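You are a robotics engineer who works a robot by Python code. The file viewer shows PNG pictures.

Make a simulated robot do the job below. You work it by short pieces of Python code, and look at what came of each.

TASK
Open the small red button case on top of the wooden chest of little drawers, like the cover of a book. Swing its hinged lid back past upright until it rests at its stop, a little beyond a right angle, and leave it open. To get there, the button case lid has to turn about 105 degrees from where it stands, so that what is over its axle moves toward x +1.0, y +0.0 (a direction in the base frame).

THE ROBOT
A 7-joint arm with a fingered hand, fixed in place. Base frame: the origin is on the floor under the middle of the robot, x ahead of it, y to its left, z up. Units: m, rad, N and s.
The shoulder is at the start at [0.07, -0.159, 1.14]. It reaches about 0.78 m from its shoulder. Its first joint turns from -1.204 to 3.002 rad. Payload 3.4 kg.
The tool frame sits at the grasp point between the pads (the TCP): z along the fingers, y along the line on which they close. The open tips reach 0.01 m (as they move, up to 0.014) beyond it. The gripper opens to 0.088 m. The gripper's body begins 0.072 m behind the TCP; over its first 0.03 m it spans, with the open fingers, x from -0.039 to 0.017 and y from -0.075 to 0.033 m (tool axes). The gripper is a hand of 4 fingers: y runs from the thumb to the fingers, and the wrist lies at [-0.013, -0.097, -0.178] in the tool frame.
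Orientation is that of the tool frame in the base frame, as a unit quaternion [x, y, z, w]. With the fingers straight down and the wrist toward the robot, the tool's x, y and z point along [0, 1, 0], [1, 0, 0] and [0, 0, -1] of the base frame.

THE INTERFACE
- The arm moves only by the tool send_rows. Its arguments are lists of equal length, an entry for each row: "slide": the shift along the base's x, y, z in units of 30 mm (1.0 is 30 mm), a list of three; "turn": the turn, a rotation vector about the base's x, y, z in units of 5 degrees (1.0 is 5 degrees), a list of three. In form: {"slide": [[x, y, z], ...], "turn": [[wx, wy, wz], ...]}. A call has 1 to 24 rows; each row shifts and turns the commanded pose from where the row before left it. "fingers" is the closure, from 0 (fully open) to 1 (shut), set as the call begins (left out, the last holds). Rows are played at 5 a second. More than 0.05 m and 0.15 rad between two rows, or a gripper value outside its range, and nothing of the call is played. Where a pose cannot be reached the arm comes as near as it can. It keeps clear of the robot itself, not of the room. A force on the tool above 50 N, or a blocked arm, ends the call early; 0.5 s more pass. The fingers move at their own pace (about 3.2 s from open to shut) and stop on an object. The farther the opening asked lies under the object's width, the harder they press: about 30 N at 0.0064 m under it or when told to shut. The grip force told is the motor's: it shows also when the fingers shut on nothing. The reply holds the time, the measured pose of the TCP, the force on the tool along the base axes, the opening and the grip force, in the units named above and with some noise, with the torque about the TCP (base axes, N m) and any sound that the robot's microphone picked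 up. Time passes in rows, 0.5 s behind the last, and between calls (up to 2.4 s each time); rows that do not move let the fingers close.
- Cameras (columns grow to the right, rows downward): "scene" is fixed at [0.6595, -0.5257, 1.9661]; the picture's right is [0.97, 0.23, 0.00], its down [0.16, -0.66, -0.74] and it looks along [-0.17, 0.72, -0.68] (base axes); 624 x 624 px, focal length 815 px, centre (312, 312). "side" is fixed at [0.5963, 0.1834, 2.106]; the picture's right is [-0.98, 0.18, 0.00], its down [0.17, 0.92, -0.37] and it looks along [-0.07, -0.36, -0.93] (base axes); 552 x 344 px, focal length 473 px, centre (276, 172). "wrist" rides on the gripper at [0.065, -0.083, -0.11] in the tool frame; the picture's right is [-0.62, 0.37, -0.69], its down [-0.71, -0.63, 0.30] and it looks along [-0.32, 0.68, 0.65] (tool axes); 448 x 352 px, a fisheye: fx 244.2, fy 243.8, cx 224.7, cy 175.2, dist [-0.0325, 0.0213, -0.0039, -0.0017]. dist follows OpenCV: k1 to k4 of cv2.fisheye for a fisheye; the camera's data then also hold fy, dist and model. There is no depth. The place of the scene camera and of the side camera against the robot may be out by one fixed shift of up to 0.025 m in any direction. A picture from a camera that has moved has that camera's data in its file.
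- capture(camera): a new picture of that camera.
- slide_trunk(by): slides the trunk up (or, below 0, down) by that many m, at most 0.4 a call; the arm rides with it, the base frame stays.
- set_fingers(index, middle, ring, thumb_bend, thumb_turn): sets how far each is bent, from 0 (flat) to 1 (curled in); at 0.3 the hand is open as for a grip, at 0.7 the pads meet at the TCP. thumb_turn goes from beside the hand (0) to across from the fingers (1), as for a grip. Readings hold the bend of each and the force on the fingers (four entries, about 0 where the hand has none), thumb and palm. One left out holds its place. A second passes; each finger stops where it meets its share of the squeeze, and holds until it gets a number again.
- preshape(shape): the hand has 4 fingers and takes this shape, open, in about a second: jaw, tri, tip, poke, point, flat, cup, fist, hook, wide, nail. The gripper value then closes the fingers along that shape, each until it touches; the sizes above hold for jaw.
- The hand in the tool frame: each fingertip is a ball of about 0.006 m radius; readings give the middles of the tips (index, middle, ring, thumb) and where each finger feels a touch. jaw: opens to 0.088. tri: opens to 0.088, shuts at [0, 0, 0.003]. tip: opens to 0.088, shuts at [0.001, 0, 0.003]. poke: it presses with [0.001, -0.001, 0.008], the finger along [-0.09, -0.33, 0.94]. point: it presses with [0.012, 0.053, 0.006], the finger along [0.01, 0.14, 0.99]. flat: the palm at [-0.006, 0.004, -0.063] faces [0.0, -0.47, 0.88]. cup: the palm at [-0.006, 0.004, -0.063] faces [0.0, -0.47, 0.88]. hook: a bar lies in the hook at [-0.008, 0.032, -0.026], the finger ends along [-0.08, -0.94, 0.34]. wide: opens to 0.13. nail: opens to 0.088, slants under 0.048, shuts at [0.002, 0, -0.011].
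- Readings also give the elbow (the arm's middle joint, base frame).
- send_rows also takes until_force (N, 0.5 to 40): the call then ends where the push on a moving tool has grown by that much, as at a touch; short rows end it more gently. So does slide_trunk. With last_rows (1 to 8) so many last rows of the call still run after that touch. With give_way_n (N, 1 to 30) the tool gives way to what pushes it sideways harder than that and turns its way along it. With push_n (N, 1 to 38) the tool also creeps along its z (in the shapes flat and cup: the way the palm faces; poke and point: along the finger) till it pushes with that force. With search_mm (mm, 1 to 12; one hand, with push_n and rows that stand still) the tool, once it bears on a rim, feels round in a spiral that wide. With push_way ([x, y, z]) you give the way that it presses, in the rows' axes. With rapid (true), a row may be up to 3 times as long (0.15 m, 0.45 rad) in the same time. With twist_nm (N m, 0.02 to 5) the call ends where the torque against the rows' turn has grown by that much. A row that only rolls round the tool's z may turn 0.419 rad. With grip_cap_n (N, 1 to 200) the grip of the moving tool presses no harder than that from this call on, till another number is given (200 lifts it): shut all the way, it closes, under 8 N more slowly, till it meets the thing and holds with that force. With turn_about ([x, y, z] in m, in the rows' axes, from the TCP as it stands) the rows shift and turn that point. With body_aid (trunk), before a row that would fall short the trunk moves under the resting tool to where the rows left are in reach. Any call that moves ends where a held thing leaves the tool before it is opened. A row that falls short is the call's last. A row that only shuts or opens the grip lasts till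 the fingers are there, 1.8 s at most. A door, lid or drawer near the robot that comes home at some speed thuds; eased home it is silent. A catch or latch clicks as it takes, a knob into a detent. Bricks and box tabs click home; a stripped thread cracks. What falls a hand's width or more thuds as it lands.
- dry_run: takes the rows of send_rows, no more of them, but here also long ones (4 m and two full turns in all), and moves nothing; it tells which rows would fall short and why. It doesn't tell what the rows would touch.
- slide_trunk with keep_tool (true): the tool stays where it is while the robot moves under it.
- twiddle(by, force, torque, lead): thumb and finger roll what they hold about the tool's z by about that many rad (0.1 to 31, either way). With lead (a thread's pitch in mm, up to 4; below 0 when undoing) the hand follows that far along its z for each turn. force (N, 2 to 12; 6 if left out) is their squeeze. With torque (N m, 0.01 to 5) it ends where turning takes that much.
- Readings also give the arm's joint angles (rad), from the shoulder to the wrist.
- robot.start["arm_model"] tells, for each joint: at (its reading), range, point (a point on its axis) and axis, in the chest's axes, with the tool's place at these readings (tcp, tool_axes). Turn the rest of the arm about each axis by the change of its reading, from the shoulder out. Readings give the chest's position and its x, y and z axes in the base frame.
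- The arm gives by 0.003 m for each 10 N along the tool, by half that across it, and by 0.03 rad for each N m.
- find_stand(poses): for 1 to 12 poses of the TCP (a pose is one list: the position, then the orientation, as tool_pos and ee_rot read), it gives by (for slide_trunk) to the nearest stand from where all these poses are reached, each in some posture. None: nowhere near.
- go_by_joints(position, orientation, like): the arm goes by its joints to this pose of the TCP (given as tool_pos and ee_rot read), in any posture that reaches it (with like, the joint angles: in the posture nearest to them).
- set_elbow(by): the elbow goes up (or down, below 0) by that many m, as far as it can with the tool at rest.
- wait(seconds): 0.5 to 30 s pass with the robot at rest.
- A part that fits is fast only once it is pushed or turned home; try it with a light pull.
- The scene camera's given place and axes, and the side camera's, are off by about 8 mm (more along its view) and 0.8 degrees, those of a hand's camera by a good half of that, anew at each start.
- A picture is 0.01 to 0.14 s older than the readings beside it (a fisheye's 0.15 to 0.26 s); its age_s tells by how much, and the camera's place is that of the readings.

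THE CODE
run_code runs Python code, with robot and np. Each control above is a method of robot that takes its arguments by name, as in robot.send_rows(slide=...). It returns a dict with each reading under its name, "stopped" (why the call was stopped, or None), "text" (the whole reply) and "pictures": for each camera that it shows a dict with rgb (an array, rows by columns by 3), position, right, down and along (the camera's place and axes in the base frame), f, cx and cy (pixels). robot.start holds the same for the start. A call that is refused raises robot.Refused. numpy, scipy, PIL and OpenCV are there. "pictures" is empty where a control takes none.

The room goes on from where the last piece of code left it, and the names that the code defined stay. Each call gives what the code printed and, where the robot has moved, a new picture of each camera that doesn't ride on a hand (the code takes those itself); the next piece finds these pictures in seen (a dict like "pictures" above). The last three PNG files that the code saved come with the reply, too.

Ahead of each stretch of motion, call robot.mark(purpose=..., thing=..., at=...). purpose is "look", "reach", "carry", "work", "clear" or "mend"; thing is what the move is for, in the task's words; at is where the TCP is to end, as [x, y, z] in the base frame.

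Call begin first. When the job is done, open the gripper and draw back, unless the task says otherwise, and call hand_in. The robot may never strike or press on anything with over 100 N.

Request:
begin()

```text
The code runs in /workdir/runs/start0.
t: 0.0
tool_pos: [0.3535, -0.136, 1.493]
ee_rot: [0.707, 0.707, 0.001, 0.0]
ft_force: [-0.2, -0.1, -0.4]
ft_torque: [0.01, 0.01, -0.01]
gripper_width: 0.0878
gripper_force: 0.0
shape: jaw
bend: [0.3, 0.3, 0.3, 0.3, 0.97]
finger forces: [0.0, 0.1, 0.0, 0.0, 0.0, 0.0]
fingertips: [[0.0047, 0.0495, 0.0018], [-0.0089, 0.0493, 0.0032], [-0.0227, 0.0498, 0.0003], [-0.0001, -0.0496, 0.0012]]
joint angles: [2.932, 0.262, 1.131, 0.604, 2.154, 2.011, -2.822]
elbow: [0.1381, -0.2056, 1.4077]
trunk travel left (down, up): [-0.762, 0.078]
chest position: [-0.0006, -0.0001, 1.1389]
chest axes: [[1.0, 0.0004, -0.0001], [-0.0004, 1.0, 0.0009], [0.0001, -0.0009, 1.0]]
at 0 s; pictures: scene, side
```

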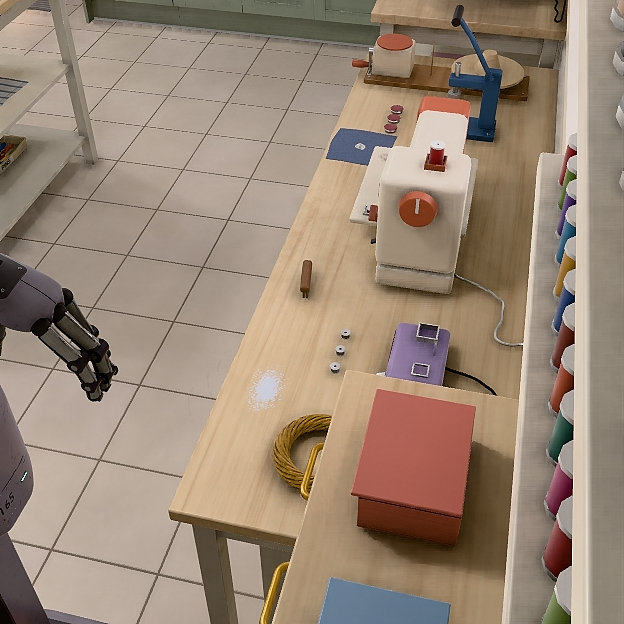

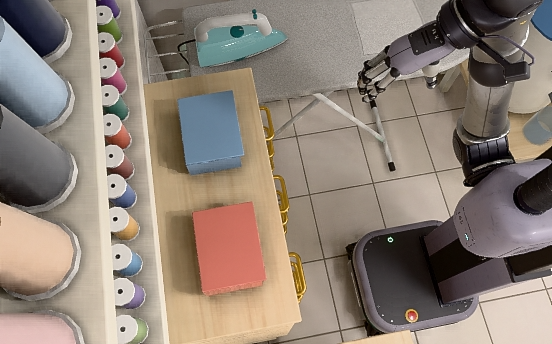

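```python
from PIL import Image
print(robot.start.keys())
print(robot.start['arm_model'])
P={}
for c in ['scene','side','wrist']:
    r=robot.capture(camera=c)
    p=r['pictures'][c]; P[c]=p
    print(c,{k:v for k,v in p.items() if k!='rgb'})
def crop(p,box,s,name):
    im=Image.fromarray(p['rgb']).crop(box)
    im=im.resize((int(im.width*s),int(im.height*s)),Image.BICUBIC); im.save(name)
crop(P['scene'],(320,360,540,580),4,'a.png')
crop(P['side'],(160,180,300,320),6,'b.png')
crop(P['wrist'],(0,0,448,352),2,'c.png')
```

```text
dict_keys(['stopped', 'text', 't', 'tool_pos', 'ee_rot', 'ft_force', 'ft_torque', 'gripper_width', 'gripper_force', 'shape', 'bend', 'finger forces', 'fingertips', 'joint angles', 'elbow', 'trunk travel left (down, up)', 'chest position', 'chest axes', 'pictures', 'arm_model'])
{'at': [2.9325, 0.26145, 1.13062, 0.60353, 2.15409, 2.00992, -2.8229], 'range': [[-1.15192, 2.96706], [-0.40143, 2.56563], [-2.56563, 2.56563], [0.03491, 2.51327], [-2.86234, 2.86234], [-2.00713, 2.00713], [-3.00197, 3.00197]], 'point': [[0.0699, -0.0911, 0.0004], [0.0699, -0.1577, 0.0004], [0.0868, -0.1793, 0.0797], [0.1393, -0.2048, 0.2688], [0.1718, -0.203, 0.361], [0.2571, -0.1466, 0.5315], [0.2902, -0.1466, 0.4876]], 'axis': [[0.0, -1.0, 0.0009], [0.9782, -0.0002, -0.2075], [0.2005, -0.2577, 0.9452], [-0.8621, 0.4118, 0.2951], [0.4292, 0.2839, 0.8574], [-0.2501, 0.9495, -0.1893], [0.6031, -0.0002, -0.7977]], 'slides': [False, False, False, False, False, False, False], 'tcp': [0.3542, -0.134, 0.3538], 'tool_axes': [[-0.0001, 1.0, -0.0003], [1.0, 0.0001, 0.0016], [0.0016, -0.0003, -1.0]]}
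scene {'position': array([ 0.6595, -0.5257,  1.9661]), 'right': array([0.9729, 0.2313, 0.    ]), 'down': array([ 0.1565, -0.6585, -0.7361]), 'along': array([-0.1703,  0.7162, -0.6769]), 'f': 815.2, 'cx': 312.0, 'cy': 312.0, 'age_s': 0.096}
side {'position': array([0.5963, 0.1834, 2.106 ]), 'right': array([-0.9835,  0.181 ,  0.    ]), 'down': array([ 0.1685,  0.9155, -0.3653]), 'along': array([-0.0661, -0.3593, -0.9309]), 'f': 472.6, 'cx': 276.0, 'cy': 172.0, 'age_s': 0.12}
wrist {'position': array([ 0.2715, -0.0717,  1.6032]), 'right': array([ 0.3686, -0.6206,  0.6921]), 'down': array([-0.6296, -0.7145, -0.3053]), 'along': array([ 0.6839, -0.3231, -0.6542]), 'f': 244.2, 'cx': 224.7, 'cy': 175.2, 'fy': 243.8, 'dist': array([-0.0325,  0.0213, -0.0039, -0.0017]), 'model': 'fisheye', 'age_s': 0.195}
at 0 s; pictures: a.png, b.png, c.png
```

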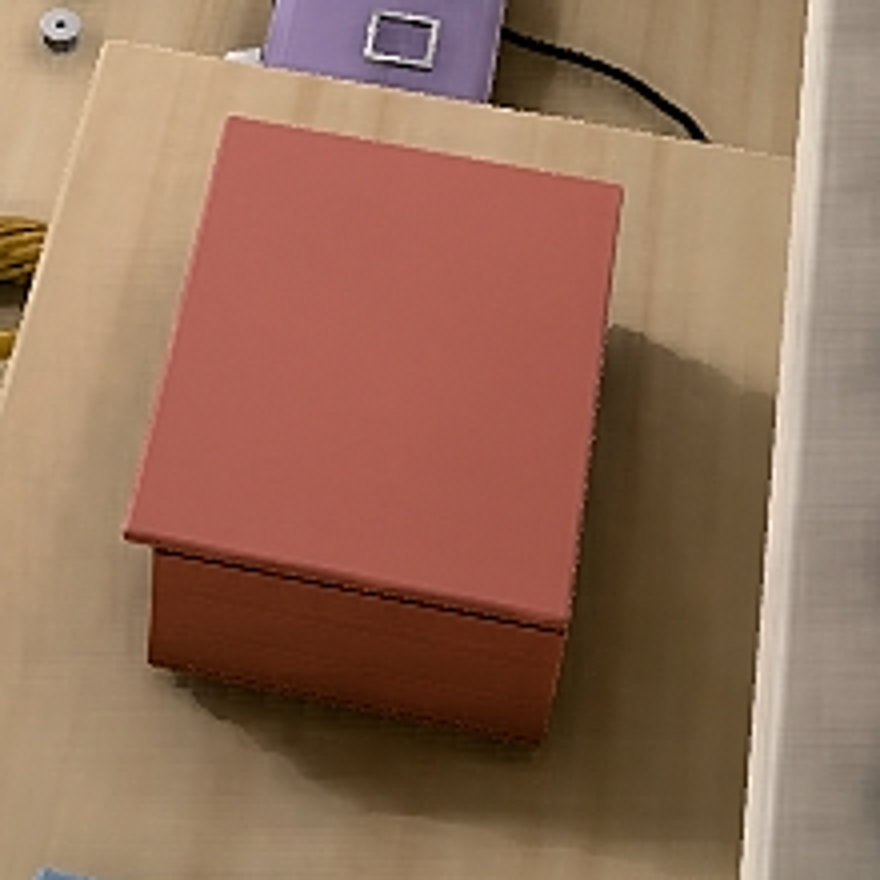

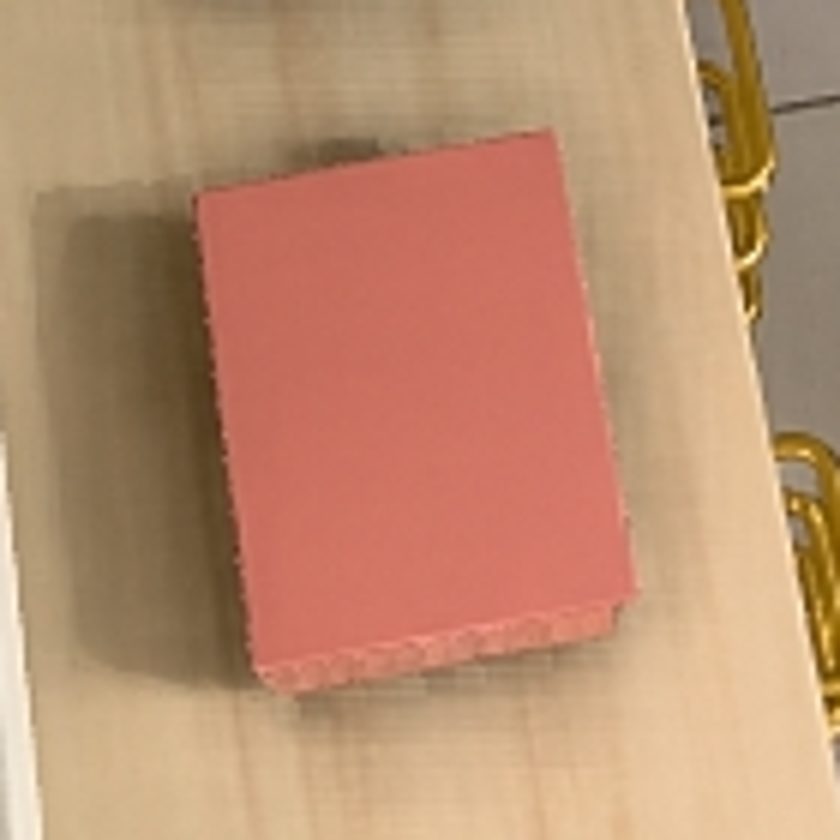

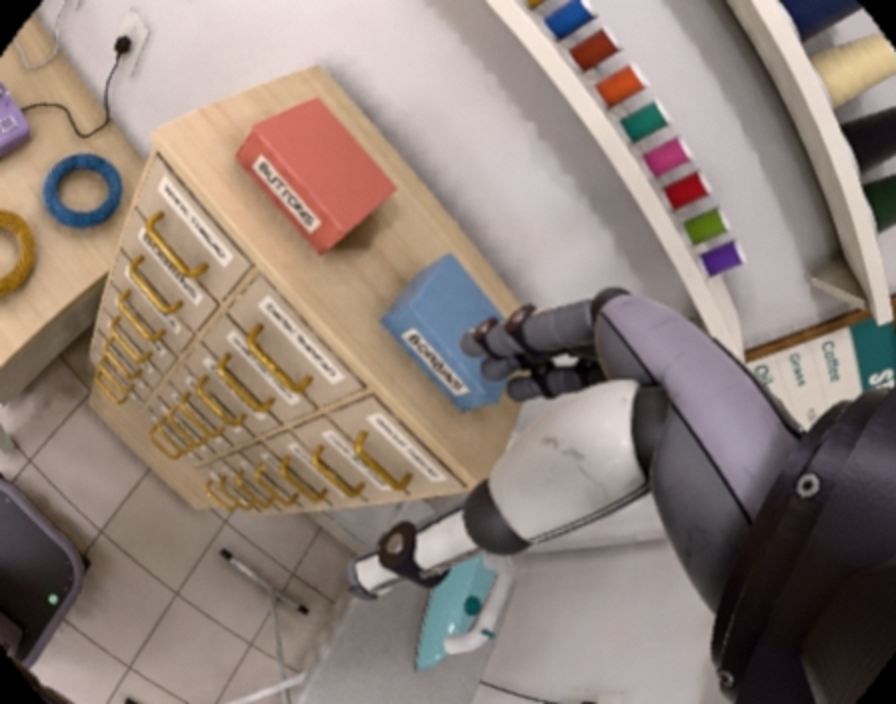

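```python
import cv2
def ray(p,u,v):
    if p.get('model')=='fisheye':
        K=np.array([[p['f'],0,p['cx']],[0,p['fy'],p['cy']],[0,0,1]])
        x,y=cv2.fisheye.undistortPoints(np.array([[[u,v]]],float),K,np.array(p['dist']))[0,0]
    else:
        x=(u-p['cx'])/p['f']; y=(v-p['cy'])/p['f']
    d=np.array(p['along'])+x*np.array(p['right'])+y*np.array(p['down'])
    return np.array(p['position']),d/np.linalg.norm(d)
def proj(p,X):
    d=np.array(X)-p['position']; c=np.array([d@p['right'],d@p['down'],d@p['along']])
    if p.get('model')=='fisheye':
        r=np.hypot(c[0],c[1]); th=np.arctan2(r,c[2]); k=p['dist']
        td=th*(1+k[0]*th**2+k[1]*th**4+k[2]*th**6+k[3]*th**8)
        return np.array([p['cx']+p['f']*td*c[0]/r,p['cy']+p['fy']*td*c[1]/r])
    return np.array([p['cx']+p['f']*c[0]/c[2],p['cy']+p['f']*c[1]/c[2]])
def tri(rs):
    A=np.zeros((3,3));b=np.zeros(3)
    for o,d in rs:
        M=np.eye(3)-np.outer(d,d);A+=M;b+=M@o
    X=np.linalg.solve(A,b)
    return X,[np.linalg.norm(np.cross(X-o,d)) for o,d in rs]
np.set_printoptions(precision=4,suppress=True)
sc={'fl':(377.25,389),'bl':(476,406.75),'br':(462.25,514.25),'fr':(351.25,492.5)}
sd={'br':(192.8,212.7),'fr':(252,201.7),'fl':(266.3,279.2),'bl':(202.3,291.3)}
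for k in sc:
    X,e=tri([ray(P['scene'],*sc[k]),ray(P['side'],*sd[k])]); print(k,X,np.array(e),proj(P['wrist'],X))
crop(P['wrist'],(100,30,220,150),8,'c.png')
crop(P['scene'],(0,240,160,420),5,'a.png')
crop(P['side'],(340,0,480,120),6,'b.png')
```

```text
fl [0.591  0.062  1.3137] [0.0007 0.0007] [129.8336  56.0716]
bl [0.6969 0.0621 1.3129] [0. 0.] [163.1985  42.4923]
br [ 0.6961 -0.0737  1.3137] [0.0003 0.0003] [204.101   89.4493]
fr [ 0.5912 -0.0746  1.3147] [0.0005 0.0005] [178.6585 111.4072]
at 0 s; pictures: c.png, a.png, b.png
```

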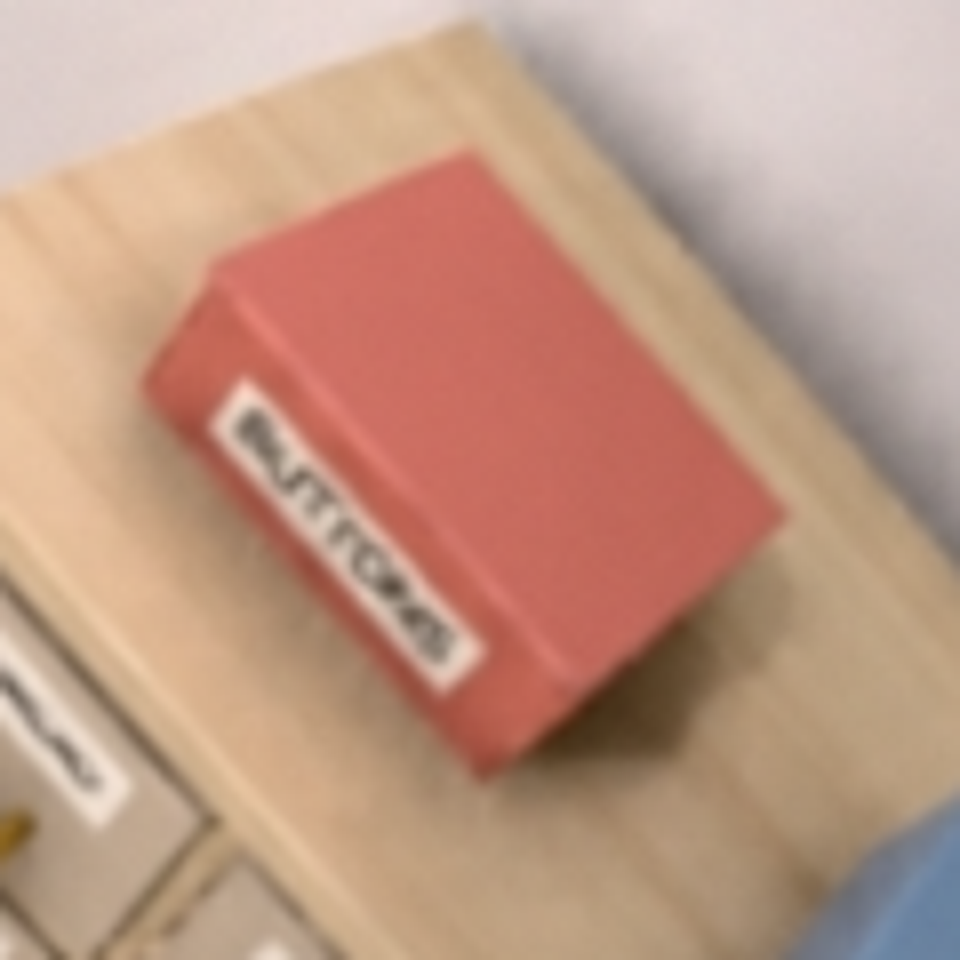

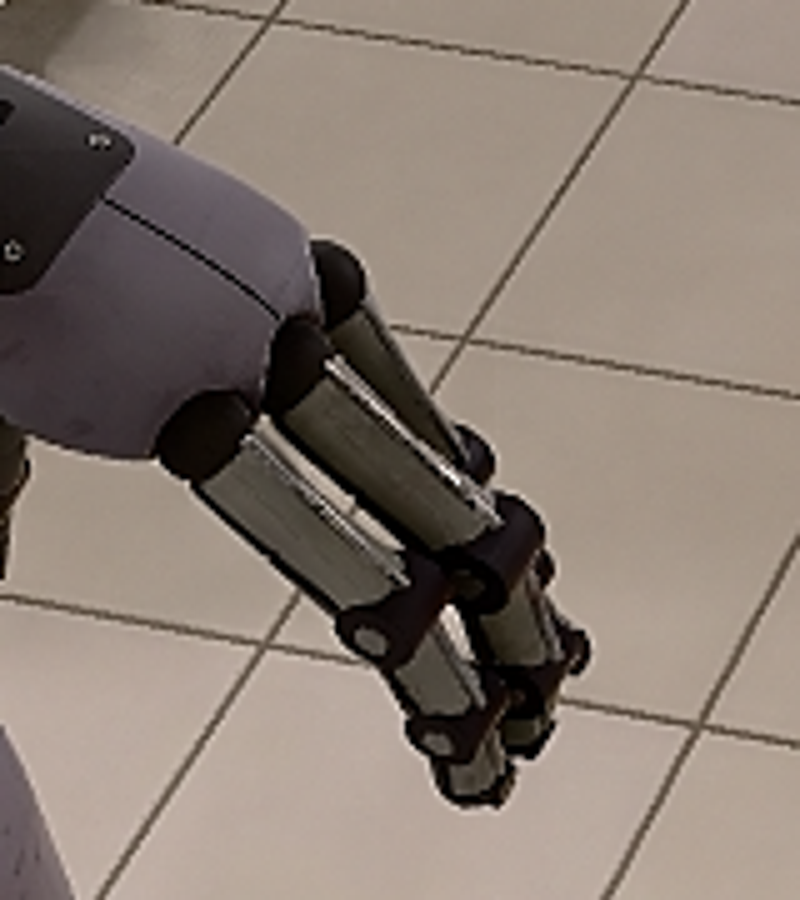

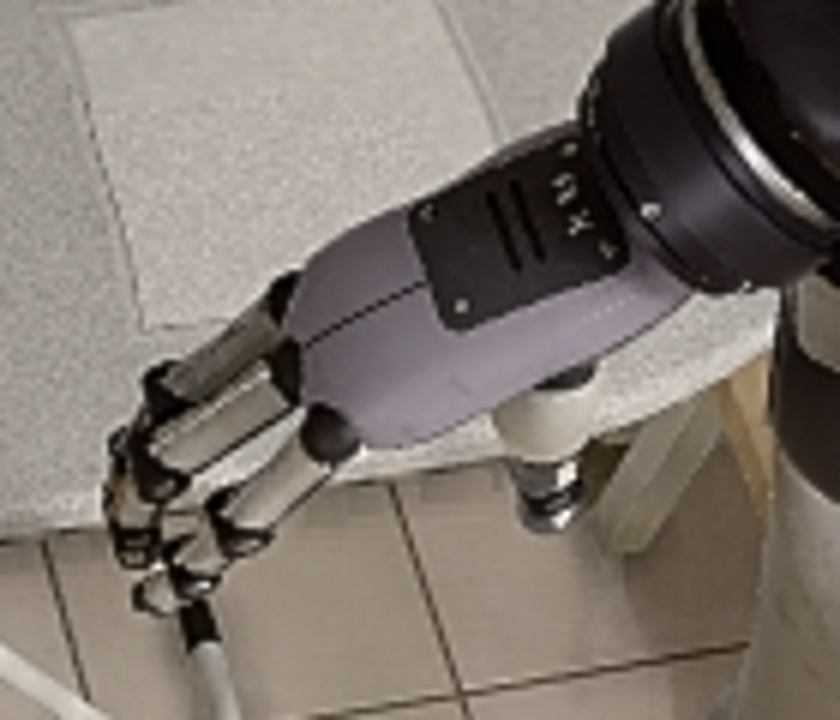

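```python
from scipy.spatial.transform import Rotation as Rot
from scipy.optimize import least_squares
s=robot.start
R0=Rot.from_quat(s['ee_rot']).as_matrix(); p0=np.array(s['tool_pos'])
tips=[p0+R0@np.array(t) for t in s['fingertips']]
for t in tips: print(t,proj(P['scene'],t),proj(P['side'],t),proj(P['wrist'],t))
wr={'fl':(126.25,63.5),'bl':(158.75,48.25),'br':(198.75,94.4),'fr':(171.9,116)}
C={k:tri([ray(P['scene'],*sc[k]),ray(P['side'],*sd[k])])[0] for k in sc}
f=lambda d: np.concatenate([proj(P['wrist'],C[k]+d)-wr[k] for k in C])
r=least_squares(f,np.zeros(3));print(r.x,r.fun)
def onplane(p,u,v,ax,val):
    o,d=ray(p,u,v); return o+d*(val-o[ax])/d[ax]
print('bottom fr',onplane(P['scene'],357.25,525.75,1,-0.074),'br',onplane(P['scene'],455.25,546.25,1,-0.074))
print('body top fr',onplane(P['scene'],320+155/4,360+550/4,1,-0.074),'br',onplane(P['scene'],320+567/4,360+633/4,1,-0.074))
print('lid under fr',onplane(P['scene'],320+125/4,360+541/4,1,-0.074))
# chest corners
print(tri([ray(P['scene'],346.5,370.5),ray(P['side'],301,320)]))
crop(P['scene'],(424,100,624,624),2,'a.png')
crop(P['side'],(0,0,320,344),3,'b.png')
```

```text
[ 0.403  -0.1313  1.4913] [112.6929 374.5179] [366.1393 106.9296] [235.3926 167.1344]
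[ 0.4028 -0.1449  1.4899] [105.7053 388.0942] [363.8224  99.4765] [244.667 180.686]
[ 0.4033 -0.1587  1.4927] [ 98.2578 398.7046] [361.5459  90.6058] [257.9028 191.5739]
[ 0.3039 -0.1361  1.4917] [ -3.6782 357.6282] [429.8036  93.4215] [176.5449 288.8095]
[ 0.005   0.0002 -0.0231] [-0.2592 -0.3699 -0.1619  0.4302 -0.6152 -0.2878  0.8996  0.2273]
bottom fr [ 0.5984 -0.074   1.2599] br [ 0.6958 -0.074   1.2591]
body top fr [ 0.598  -0.074   1.3081] br [ 0.6961 -0.074   1.3076]
lid under fr [ 0.5907 -0.074   1.3093]
(array([0.5442, 0.1324, 1.2585]), [np.float64(0.000935880576300455), np.float64(0.0009358805763003854)])
at 0 s; pictures: a.png, b.png
```

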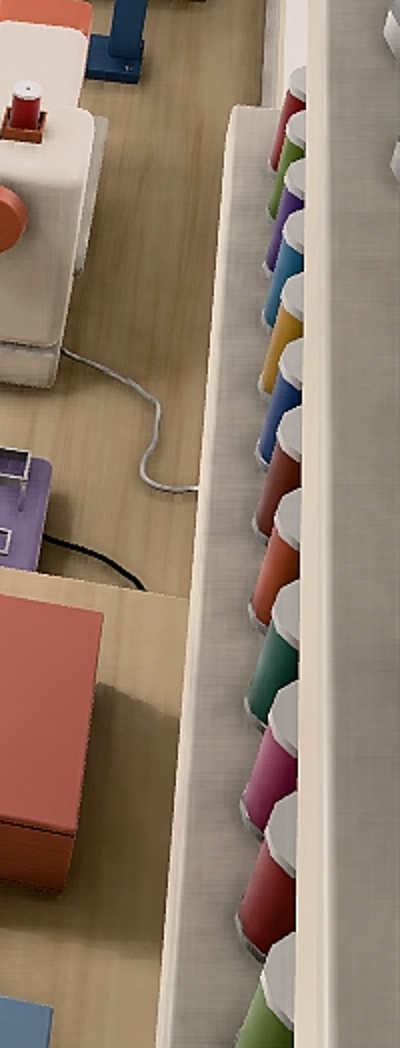

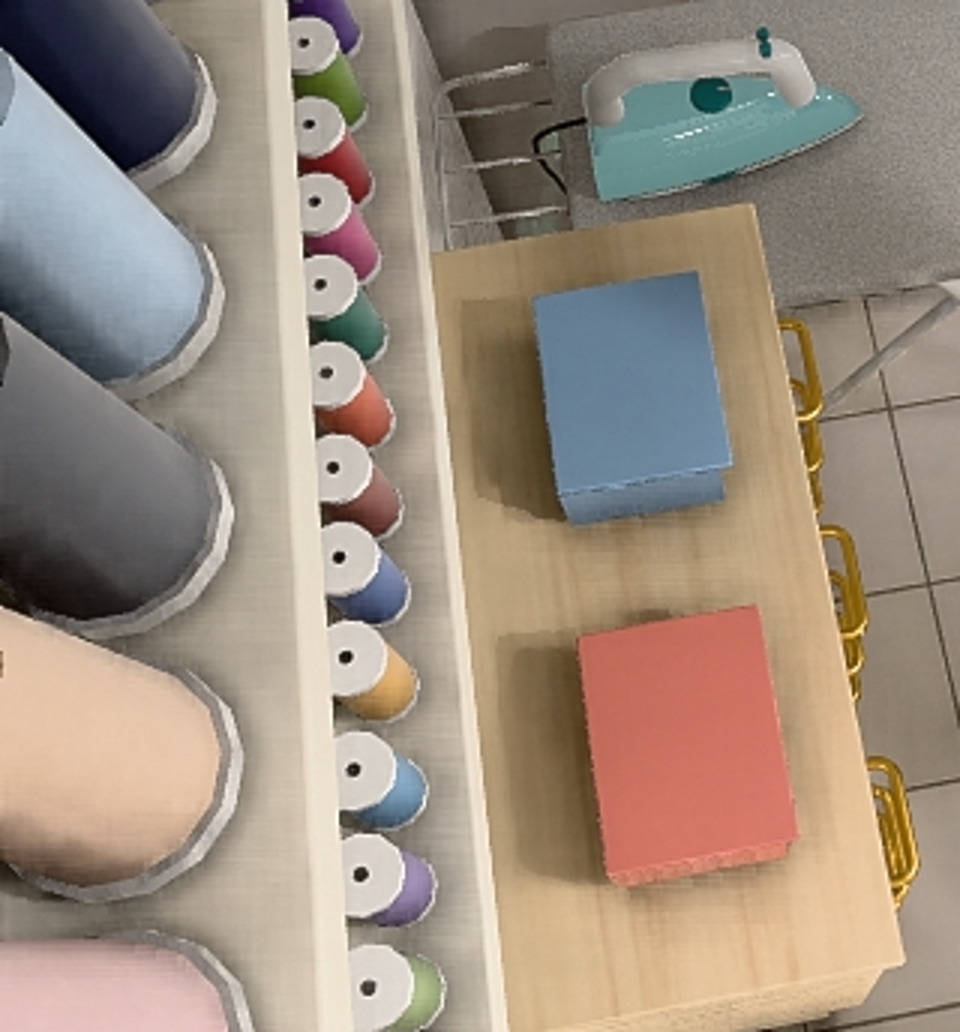

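```python
from PIL import ImageDraw
def overlay(p,pts,box,s,name,lines=[]):
    im=Image.fromarray(p['rgb']).crop(box)
    im=im.resize((int(im.width*s),int(im.height*s)),Image.BICUBIC); d=ImageDraw.Draw(im)
    T=lambda X:(proj(p,X)-np.array(box[:2]))*s
    for X in pts:
        u,v=T(X); d.ellipse([u-3,v-3,u+3,v+3],outline=(0,255,0))
    for a,b in lines:
        d.line([tuple(T(np.array(a)+(np.array(b)-np.array(a))*t)) for t in np.linspace(0,1,12)],fill=(0,255,255))
    im.save(name)
def plane(p,a,b):
    o,d1=ray(p,*a);_,d2=ray(p,*b);n=np.cross(d1,d2);n/=np.linalg.norm(n);return n,n@o
n1,c1=plane(P['scene'],(539.5,155),(502,624));n2,c2=plane(P['side'],(134.5,0),(170,344))
for y in(-0.2,0,0.1):
    print(y,np.linalg.solve(np.array([n1[[0,2]],n2[[0,2]]]),[c1-n1[1]*y,c2-n2[1]*y]))
def gam(p,g=0.6):
    q=dict(p);q['rgb']=(255*(p['rgb']/255.)**g).astype(np.uint8);return q
overlay(gam(P['scene']),tips,(60,330,140,420),10,'a.png')
overlay(gam(P['side']),tips,(345,50,455,120),9,'b.png')
overlay(gam(P['wrist']),tips,(160,130,330,310),5,'c.png')
```

```text
-0.2 [0.7101 1.5578]
0 [0.7167 1.5177]
0.1 [0.72   1.4977]
at 0 s; pictures: a.png, b.png, c.png
```

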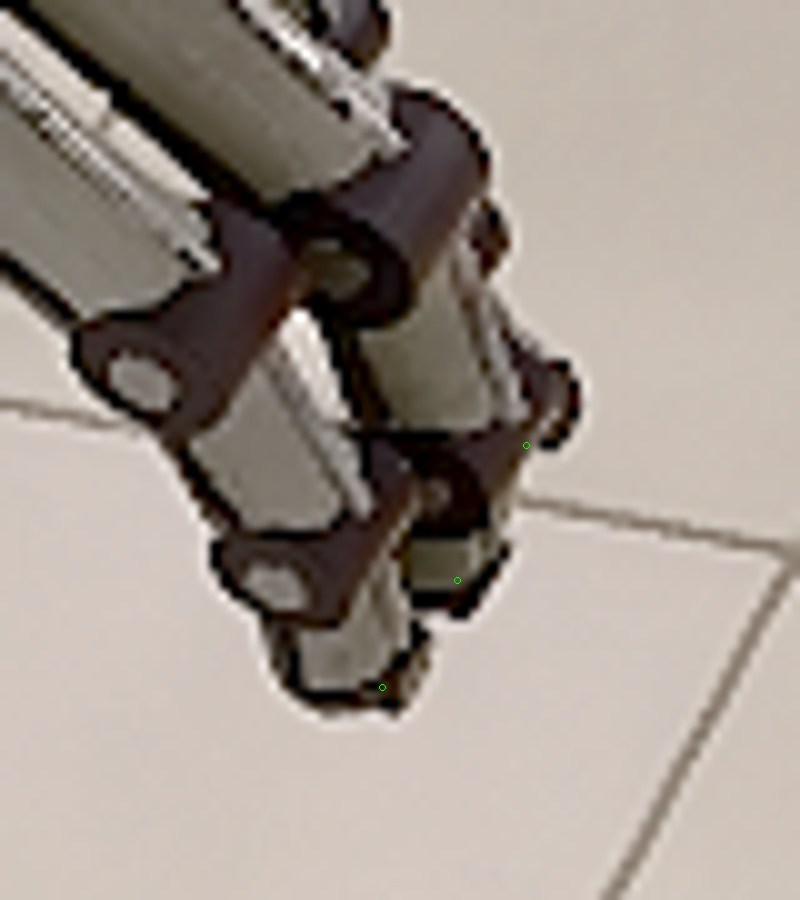

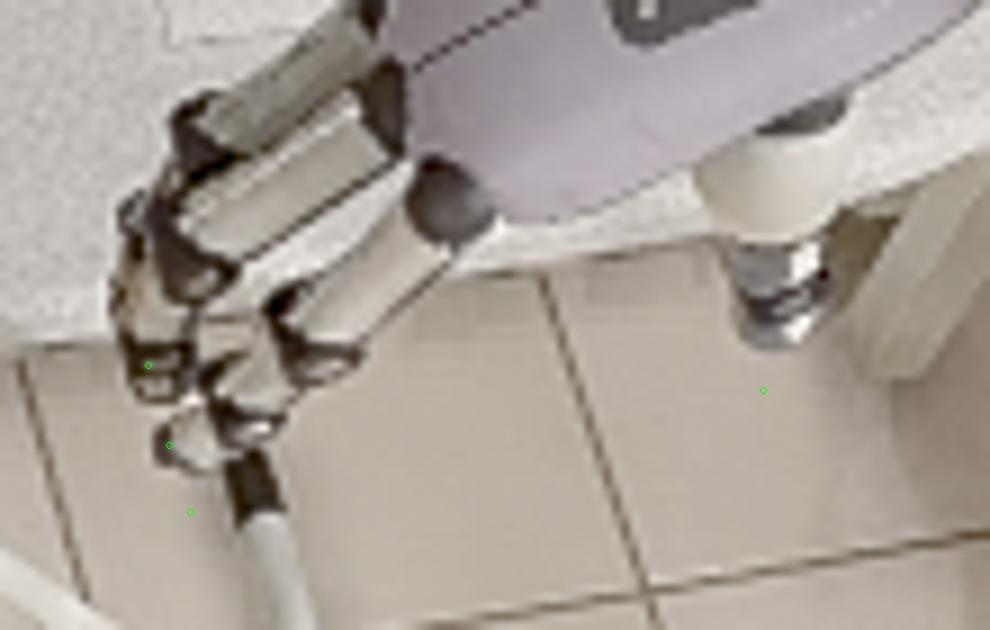

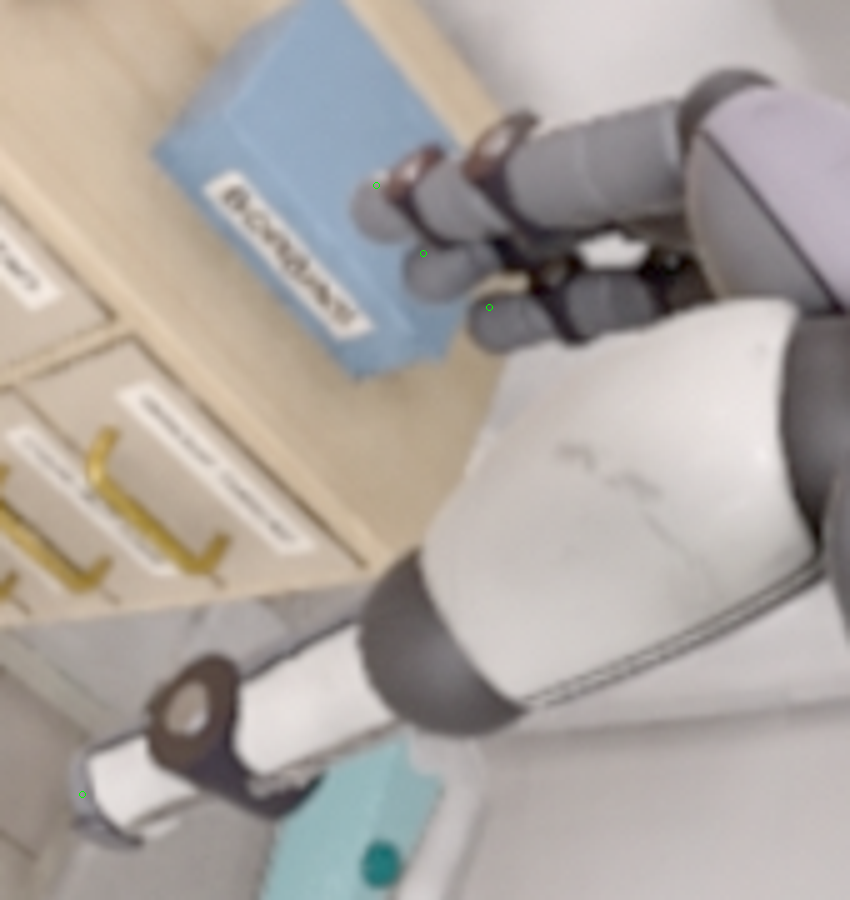

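```python
def adj(p,dp,dr,Rt=None):
    q=dict(p)
    if Rt is not None: dp=Rt@dp; dr=Rt@dr
    M=Rot.from_rotvec(dr).as_matrix()
    q['position']=np.array(p['position'])+dp
    for k in('right','down','along'): q[k]=M@np.array(p[k])
    return q
def corners(b):
    cx,cy,cz,yaw,L,W=b
    ex=np.array([np.cos(yaw),np.sin(yaw),0]);ey=np.array([-np.sin(yaw),np.cos(yaw),0]);c=np.array([cx,cy,cz])
    return {'fl':c+ey*W/2,'fr':c-ey*W/2,'bl':c+ex*L+ey*W/2,'br':c+ex*L-ey*W/2}
wviews=[(P['wrist'],R0,wr)]
tipobs=[('scene',tips[2],(95,394.8)),('scene',tips[1],(104,384.5)),('side',tips[0],(366,98.8)),('side',tips[1],(363,90.8)),('side',tips[3],(431,84.6))]
wtips=[(P['wrist'],R0,tips[0],(237,171.6)),(P['wrist'],R0,tips[1],(247,184.2)),(P['wrist'],R0,tips[2],(259.6,194.6)),(P['wrist'],R0,tips[3],(183.5,289))]
def cams(x):
    return {'scene':adj(P['scene'],x[6:9]+x[9:12],x[12:15]),'side':adj(P['side'],x[6:9]+x[15:18],x[18:21])}
def res(x):
    c=corners(x[:6]);K=cams(x);r=[]
    for k in c:
        r+=list((proj(K['scene'],c[k])-sc[k])/0.6);r+=list((proj(K['side'],c[k])-sd[k])/0.6)
    for p,Rt,ob in wviews:
        q=adj(p,x[21:24],x[24:27],Rt)
        for k in ob: r+=list((proj(q,c[k])-ob[k])/0.8)
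    for cam,X,uv in tipobs: r+=list((proj(K[cam],X)-uv)/1.2)
    for p,Rt,X,uv in wtips: r+=list((proj(adj(p,x[21:24],x[24:27],Rt),X)-uv)/1.5)
    r+=list(x[6:9]/0.012)+list(x[9:12]/0.005)+list(x[12:15]/0.008)+list(x[15:18]/0.005)+list(x[18:21]/0.008)+list(x[21:24]/0.003)+list(x[24:27]/0.005)
    return np.array(r)
x0=np.zeros(27);x0[:6]=[0.591,-0.006,1.31,0,0.105,0.136]
def fit():
    r=least_squares(res,x0,x_scale=0.01);sg=np.sqrt(np.diag(np.linalg.inv(r.jac.T@r.jac)))
    print('box',r.x[:6],'+-',sg[:6],'cost',r.cost);print(r.x[6:].reshape(-1,3));return r.x
X=fit()
# dry run: tip of flat hand approx
tipf=np.array([-0.009,0.089,-0.016])
R1=Rot.from_rotvec([0,-np.radians(26),0]).as_matrix()@R0
pts=[np.array([0.53,-0.01,1.29]),np.array([0.595,-0.01,1.285]),np.array([0.63,-0.01,1.36]),np.array([0.72,-0.01,1.385])]
prev=p0;sl=[];tu=[]
for i,t in enumerate(pts):
    q=t-R1@tipf; sl.append(list((q-prev)/0.03));tu.append([0,-26/5 if i==0 else 0,0]);prev=q;print(q)
print(robot.dry_run(slide=sl,turn=tu)['text'])
```

```text
box [ 0.5887 -0.0002  1.2998 -0.0043  0.1056  0.1356] +- [0.0023 0.0016 0.0028 0.0053 0.0012 0.0013] cost 8.100233078183667
[[ 0.0002  0.0042 -0.011 ]
 [ 0.0003  0.0018  0.0024]
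 [-0.0042  0.0036  0.0006]
 [-0.0002 -0.0011 -0.0043]
 [ 0.0027  0.0016 -0.004 ]
 [ 0.0045 -0.0031 -0.0027]
 [-0.0037  0.0039 -0.0012]]
[ 0.4571 -0.001   1.2365]
[ 0.5221 -0.001   1.2315]
[ 0.5571 -0.001   1.3065]
[ 0.6471 -0.001   1.3315]
every row is in reach
fingertips at the last pose, as now bent (base frame): [[0.693, 0.005, 1.352], [0.694, -0.009, 1.351], [0.693, -0.023, 1.354], [0.603, 0.0, 1.309]]
at 0 s; pictures: scene, side
```

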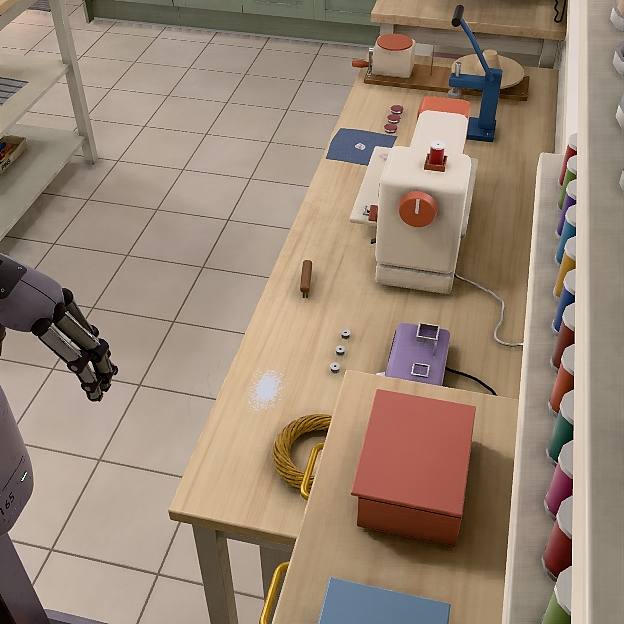

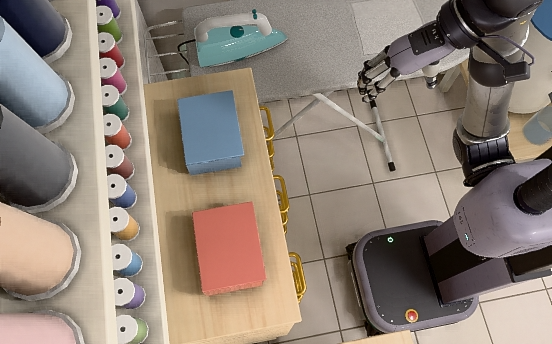

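```python
robot.mark(purpose="reach",thing="red button case lid",at=[0.48,0.0,1.235])
r=robot.preshape(shape="flat");print(r['text'])
w=robot.capture(camera='wrist')['pictures']['wrist']
def pose(r): return np.array(r['tool_pos']),Rot.from_quat(r['ee_rot']).as_matrix()
def wt(r):
    p,R=pose(r);return [p+R@np.array(t) for t in r['fingertips']]
print(np.array(wt(r)))
overlay(w,wt(r),(0,0,448,352),2,'c.png')
rflat=r;wflat=w
```

```text
t: 0.9
tool_pos: [0.3533, -0.1365, 1.4926]
ee_rot: [0.707, 0.707, 0.001, 0.0]
ft_force: [-0.8, 0.1, -0.2]
ft_torque: [0.0, -0.01, 0.0]
gripper_width: 0.0
gripper_force: 0.1
shape: flat
bend: [0.01, 0.04, 0.03, 0.32, 0.13]
finger forces: [0.1, 0.0, 0.1, 0.0, 0.0, 0.1]
fingertips: [[0.0093, 0.0799, -0.0184], [-0.0091, 0.0842, -0.0113], [-0.0275, 0.0796, -0.0184], [0.0415, 0.0435, -0.0369]]
joint angles: [2.934, 0.265, 1.131, 0.611, 2.155, 2.009, -2.819]
elbow: [0.1364, -0.2064, 1.4086]
trunk travel left (down, up): [-0.762, 0.078]
chest position: [-0.0006, -0.0001, 1.1389]
chest axes: [[1.0, -0.0001, -0.0001], [0.0001, 1.0, 0.0009], [0.0001, -0.0009, 1.0]]
[[ 0.4332 -0.1272  1.5111]
 [ 0.4375 -0.1456  1.504 ]
 [ 0.4329 -0.164   1.5111]
 [ 0.3967 -0.0951  1.5296]]
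at 1 s; pictures: scene, side, c.png
```

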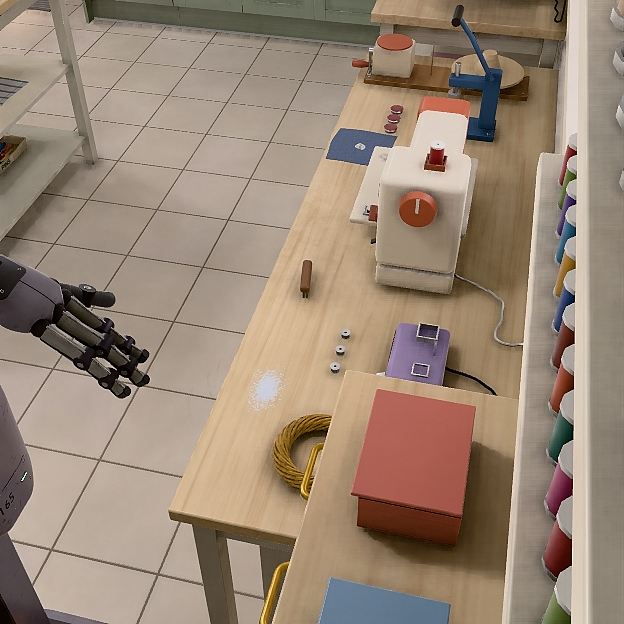

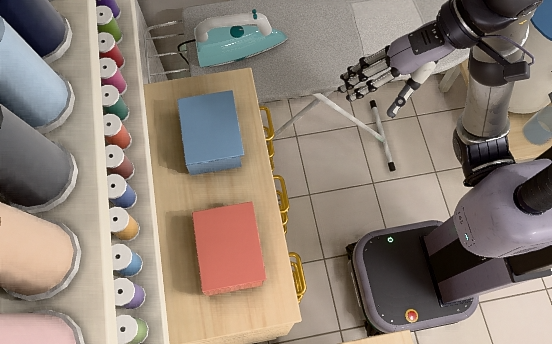

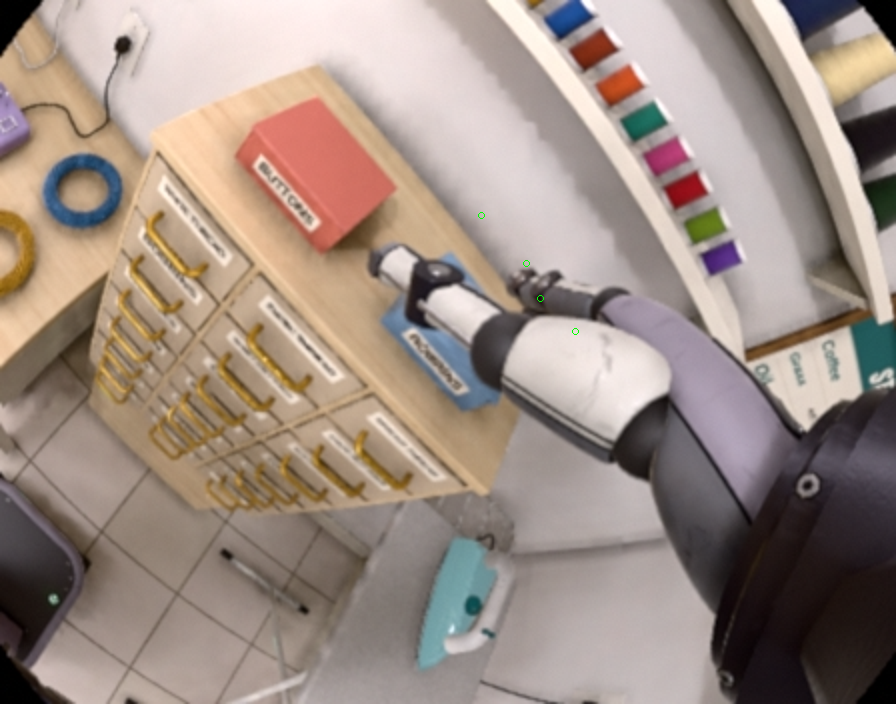

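```python
r=robot.capture(camera='wrist');print(r['bend'],r['fingertips']);rflat=r;wflat=r['pictures']['wrist'];Sflat=dict(seen)
tipf=np.array(r['fingertips'][1])
def Rp(a): return Rot.from_rotvec([0,-np.radians(a),0]).as_matrix()@R0
cmd={'p':p0.copy(),'a':0.0}
def rows(path):
    sl=[];tu=[];p=cmd['p'];a=cmd['a']
    for t,an in path:
        q=np.array(t)-Rp(an)@tipf
        sl.append([float(v) for v in (q-p)/0.03]);tu.append([0.,float(-(an-a)/5),0.]);p=q;a=an
    return sl,tu,p,a
def go(path,**kw):
    sl,tu,p,a=rows(path)
    r=robot.send_rows(slide=sl,turn=tu,**kw);cmd['p']=p;cmd['a']=a
    print(r['text']);print('stopped',r['stopped'],'cmd',p,'tips',np.array(wt(r)));return r
t0=p0+R0@tipf;t3=np.array([0.548,-0.004,1.283])
t1=t0+np.array([0.01,0.05,-0.08]);t2=t3+np.array([-0.07,-0.005,0.02])
N=16;path=[]
for i in range(1,N+1):
    u=i/N;u=u*u*(3-2*u)
    path.append(((1-u)**3*t0+3*u*(1-u)**2*t1+3*u*u*(1-u)*t2+u**3*t3,28*u))
sl,tu,_,_=rows(path);print(np.linalg.norm(sl,axis=1)*0.03)
d=robot.dry_run(slide=sl,turn=tu)['text'];print(d)
if d.startswith('every row'):
    r=go(path)
    r1=robot.capture(camera='wrist');w1=r1['pictures']['wrist']
    crop(w1,(0,0,448,352),2,'c.png')
```

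```text
Traceback (most recent call last):
  File "code7", line 2, in <module>
    r=robot.capture(camera='wrist');print(r['bend'],r['fingertips']);rflat=r;wflat=r['pictures']['wrist'];Sflat=dict(seen)
                                          ~^^^^^^^^
KeyError: 'bend'
at 1 s; pictures: none, as the robot has not moved
```

```python
print(r.keys(),r['text']);wflat=r['pictures']['wrist'];Sflat=dict(seen)
tipf=np.array(rflat['fingertips'][1])
def Rp(a): return Rot.from_rotvec([0,-np.radians(a),0]).as_matrix()@R0
cmd={'p':p0.copy(),'a':0.0}
def rows(path):
    sl=[];tu=[];p=cmd['p'];a=cmd['a']
    for t,an in path:
        q=np.array(t)-Rp(an)@tipf
        sl.append([float(v) for v in (q-p)/0.03]);tu.append([0.,float(-(an-a)/5),0.]);p=q;a=an
    return sl,tu,p,a
def go(path,**kw):
    sl,tu,p,a=rows(path)
    r=robot.send_rows(slide=sl,turn=tu,**kw);cmd['p']=p;cmd['a']=a
    print(r['text']);print('stopped',r['stopped'],'cmd',p,'tips',np.array(wt(r)));return r
t0=p0+R0@tipf;t3=np.array([0.548,-0.004,1.281])
t1=t0+np.array([0.01,0.05,-0.08]);t2=t3+np.array([-0.07,-0.005,0.02])
N=16;path=[]
for i in range(1,N+1):
    u=i/N;u=u*u*(3-2*u)
    path.append(((1-u)**3*t0+3*u*(1-u)**2*t1+3*u*u*(1-u)*t2+u**3*t3,30*u))
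sl,tu,pe,_=rows(path);print(np.linalg.norm(sl,axis=1)*0.03)
d=robot.dry_run(slide=sl,turn=tu)['text'];print(d)
if d.startswith('every row'):
    robot.mark(purpose="reach",thing="red button case lid",at=[float(v) for v in pe])
    r1=go(path)
    w1=robot.capture(camera='wrist')['pictures']['wrist']
    overlay(w1,wt(r1),(0,0,448,352),2,'c.png')
```

```text
dict_keys(['stopped', 'text', 'taken', 'pictures']) taken
[0.0037 0.0105 0.017  0.0229 0.028  0.0319 0.0343 0.0348 0.0335 0.0306
 0.0266 0.0222 0.0176 0.013  0.0082 0.0029]
every row is in reach
fingertips at the last pose, as now bent (base frame): [[0.541, 0.015, 1.284], [0.549, -0.003, 1.282], [0.542, -0.021, 1.285], [0.5, 0.048, 1.283]]
t: 5.6
tool_pos: [0.4808, 0.0063, 1.2287]
ee_rot: [0.685, 0.682, 0.182, 0.181]
ft_force: [0.0, 0.1, -0.9]
ft_torque: [-0.01, 0.03, 0.04]
gripper_width: 0.0
gripper_force: 0.0
shape: flat
bend: [0.02, 0.0, 0.0, 0.32, 0.0]
finger forces: [0.0, 0.0, 0.1, 0.0, 0.1, 0.0]
fingertips: [[0.0089, 0.0782, -0.0168], [-0.0093, 0.0887, -0.0167], [-0.0275, 0.0825, -0.0207], [0.0339, 0.0476, -0.0389]]
joint angles: [2.56, 0.559, 1.262, 2.056, 1.239, 1.295, -1.571]
elbow: [0.217, -0.2823, 1.3444]
joints allow a turn about the tool's z of: [5.061, -0.873]
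trunk travel left (down, up): [-0.762, 0.078]
chest position: [-0.0003, 0.0, 1.1385]
chest axes: [[1.0, 0.0, -0.0003], [0.0, 1.0, 0.0009], [0.0003, -0.0009, 1.0]]
stopped None cmd [0.4808 0.0051 1.229 ] tips [[ 0.5404  0.0148  1.2821]
 [ 0.5495 -0.0034  1.2872]
 [ 0.5421 -0.0216  1.2875]
 [ 0.503   0.04    1.2862]]
at 6 s; pictures: scene, side, c.png
```

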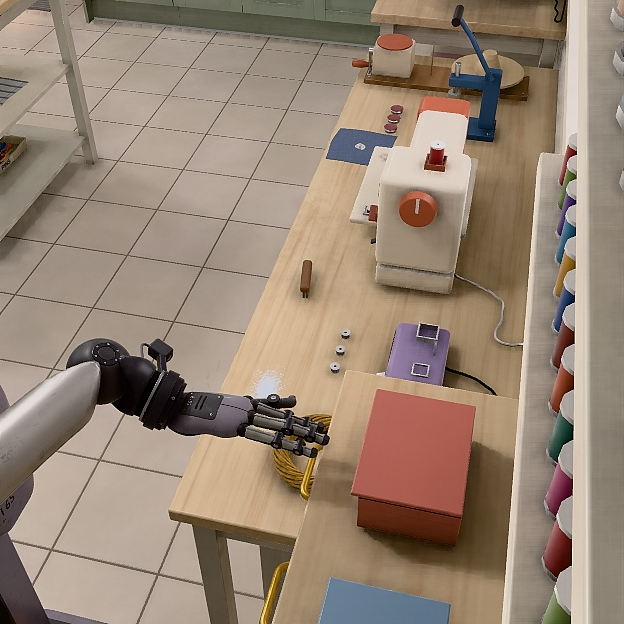

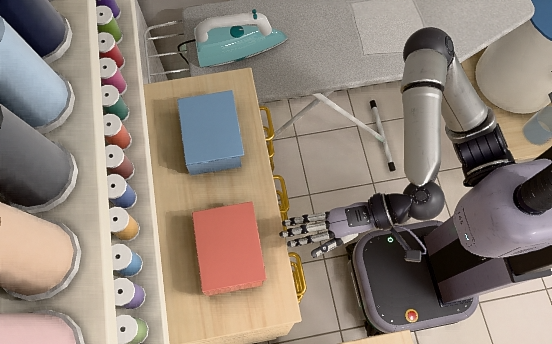

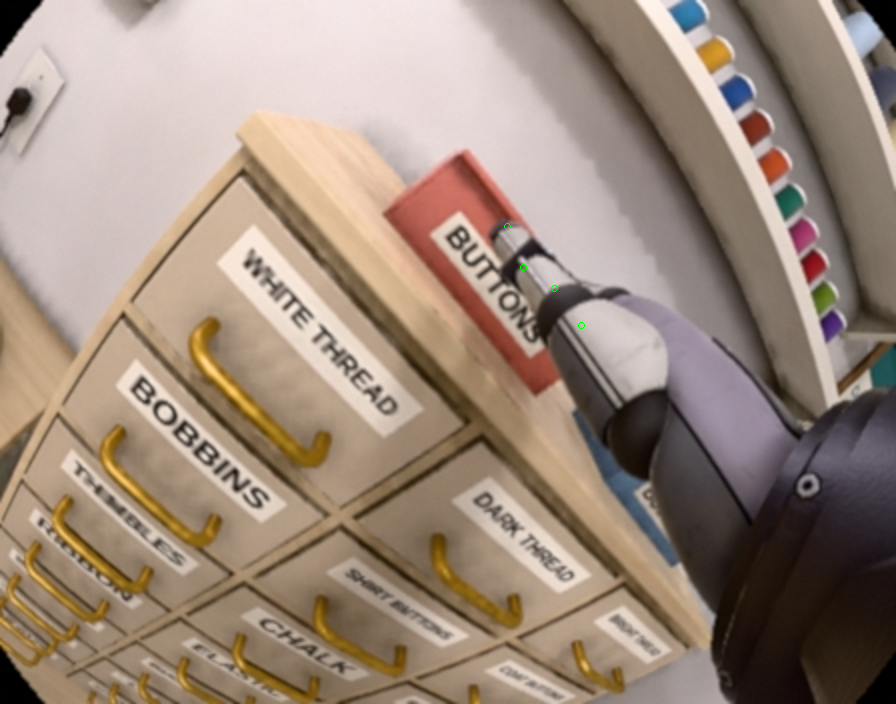

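```python
tipf=np.array(r1['fingertips'][1])
def avg(cam,n=5):
    ps=[robot.capture(camera=cam)['pictures'][cam] for _ in range(n)]
    q=dict(ps[-1]);q['rgb']=np.mean([p['rgb'] for p in ps],0).round().astype(np.uint8)
    for k in('position','right','down','along'): q[k]=np.mean([p[k] for p in ps],0)
    return q
A={c:avg(c) for c in('scene','side','wrist')}
K=cams(X);c=corners(X[:6]);p1,R1=pose(r1)
def withimg(k,p): q=dict(k);q['rgb']=p['rgb'];return q
pts=wt(r1)+list(c.values())
overlay(gam(withimg(K['scene'],A['scene'])),pts,(270,380,390,510),8,'a.png')
overlay(gam(withimg(K['side'],A['side']),0.8),pts,(240,195,330,290),10,'b.png')
overlay(adj(A['wrist'],X[21:24],X[24:27],R1),pts,(180,65,310,205),7,'c.png')
print(A['wrist']['position'])
```

```text
[0.3545 0.0715 1.2838]
at 6 s; pictures: a.png, b.png, c.png
```

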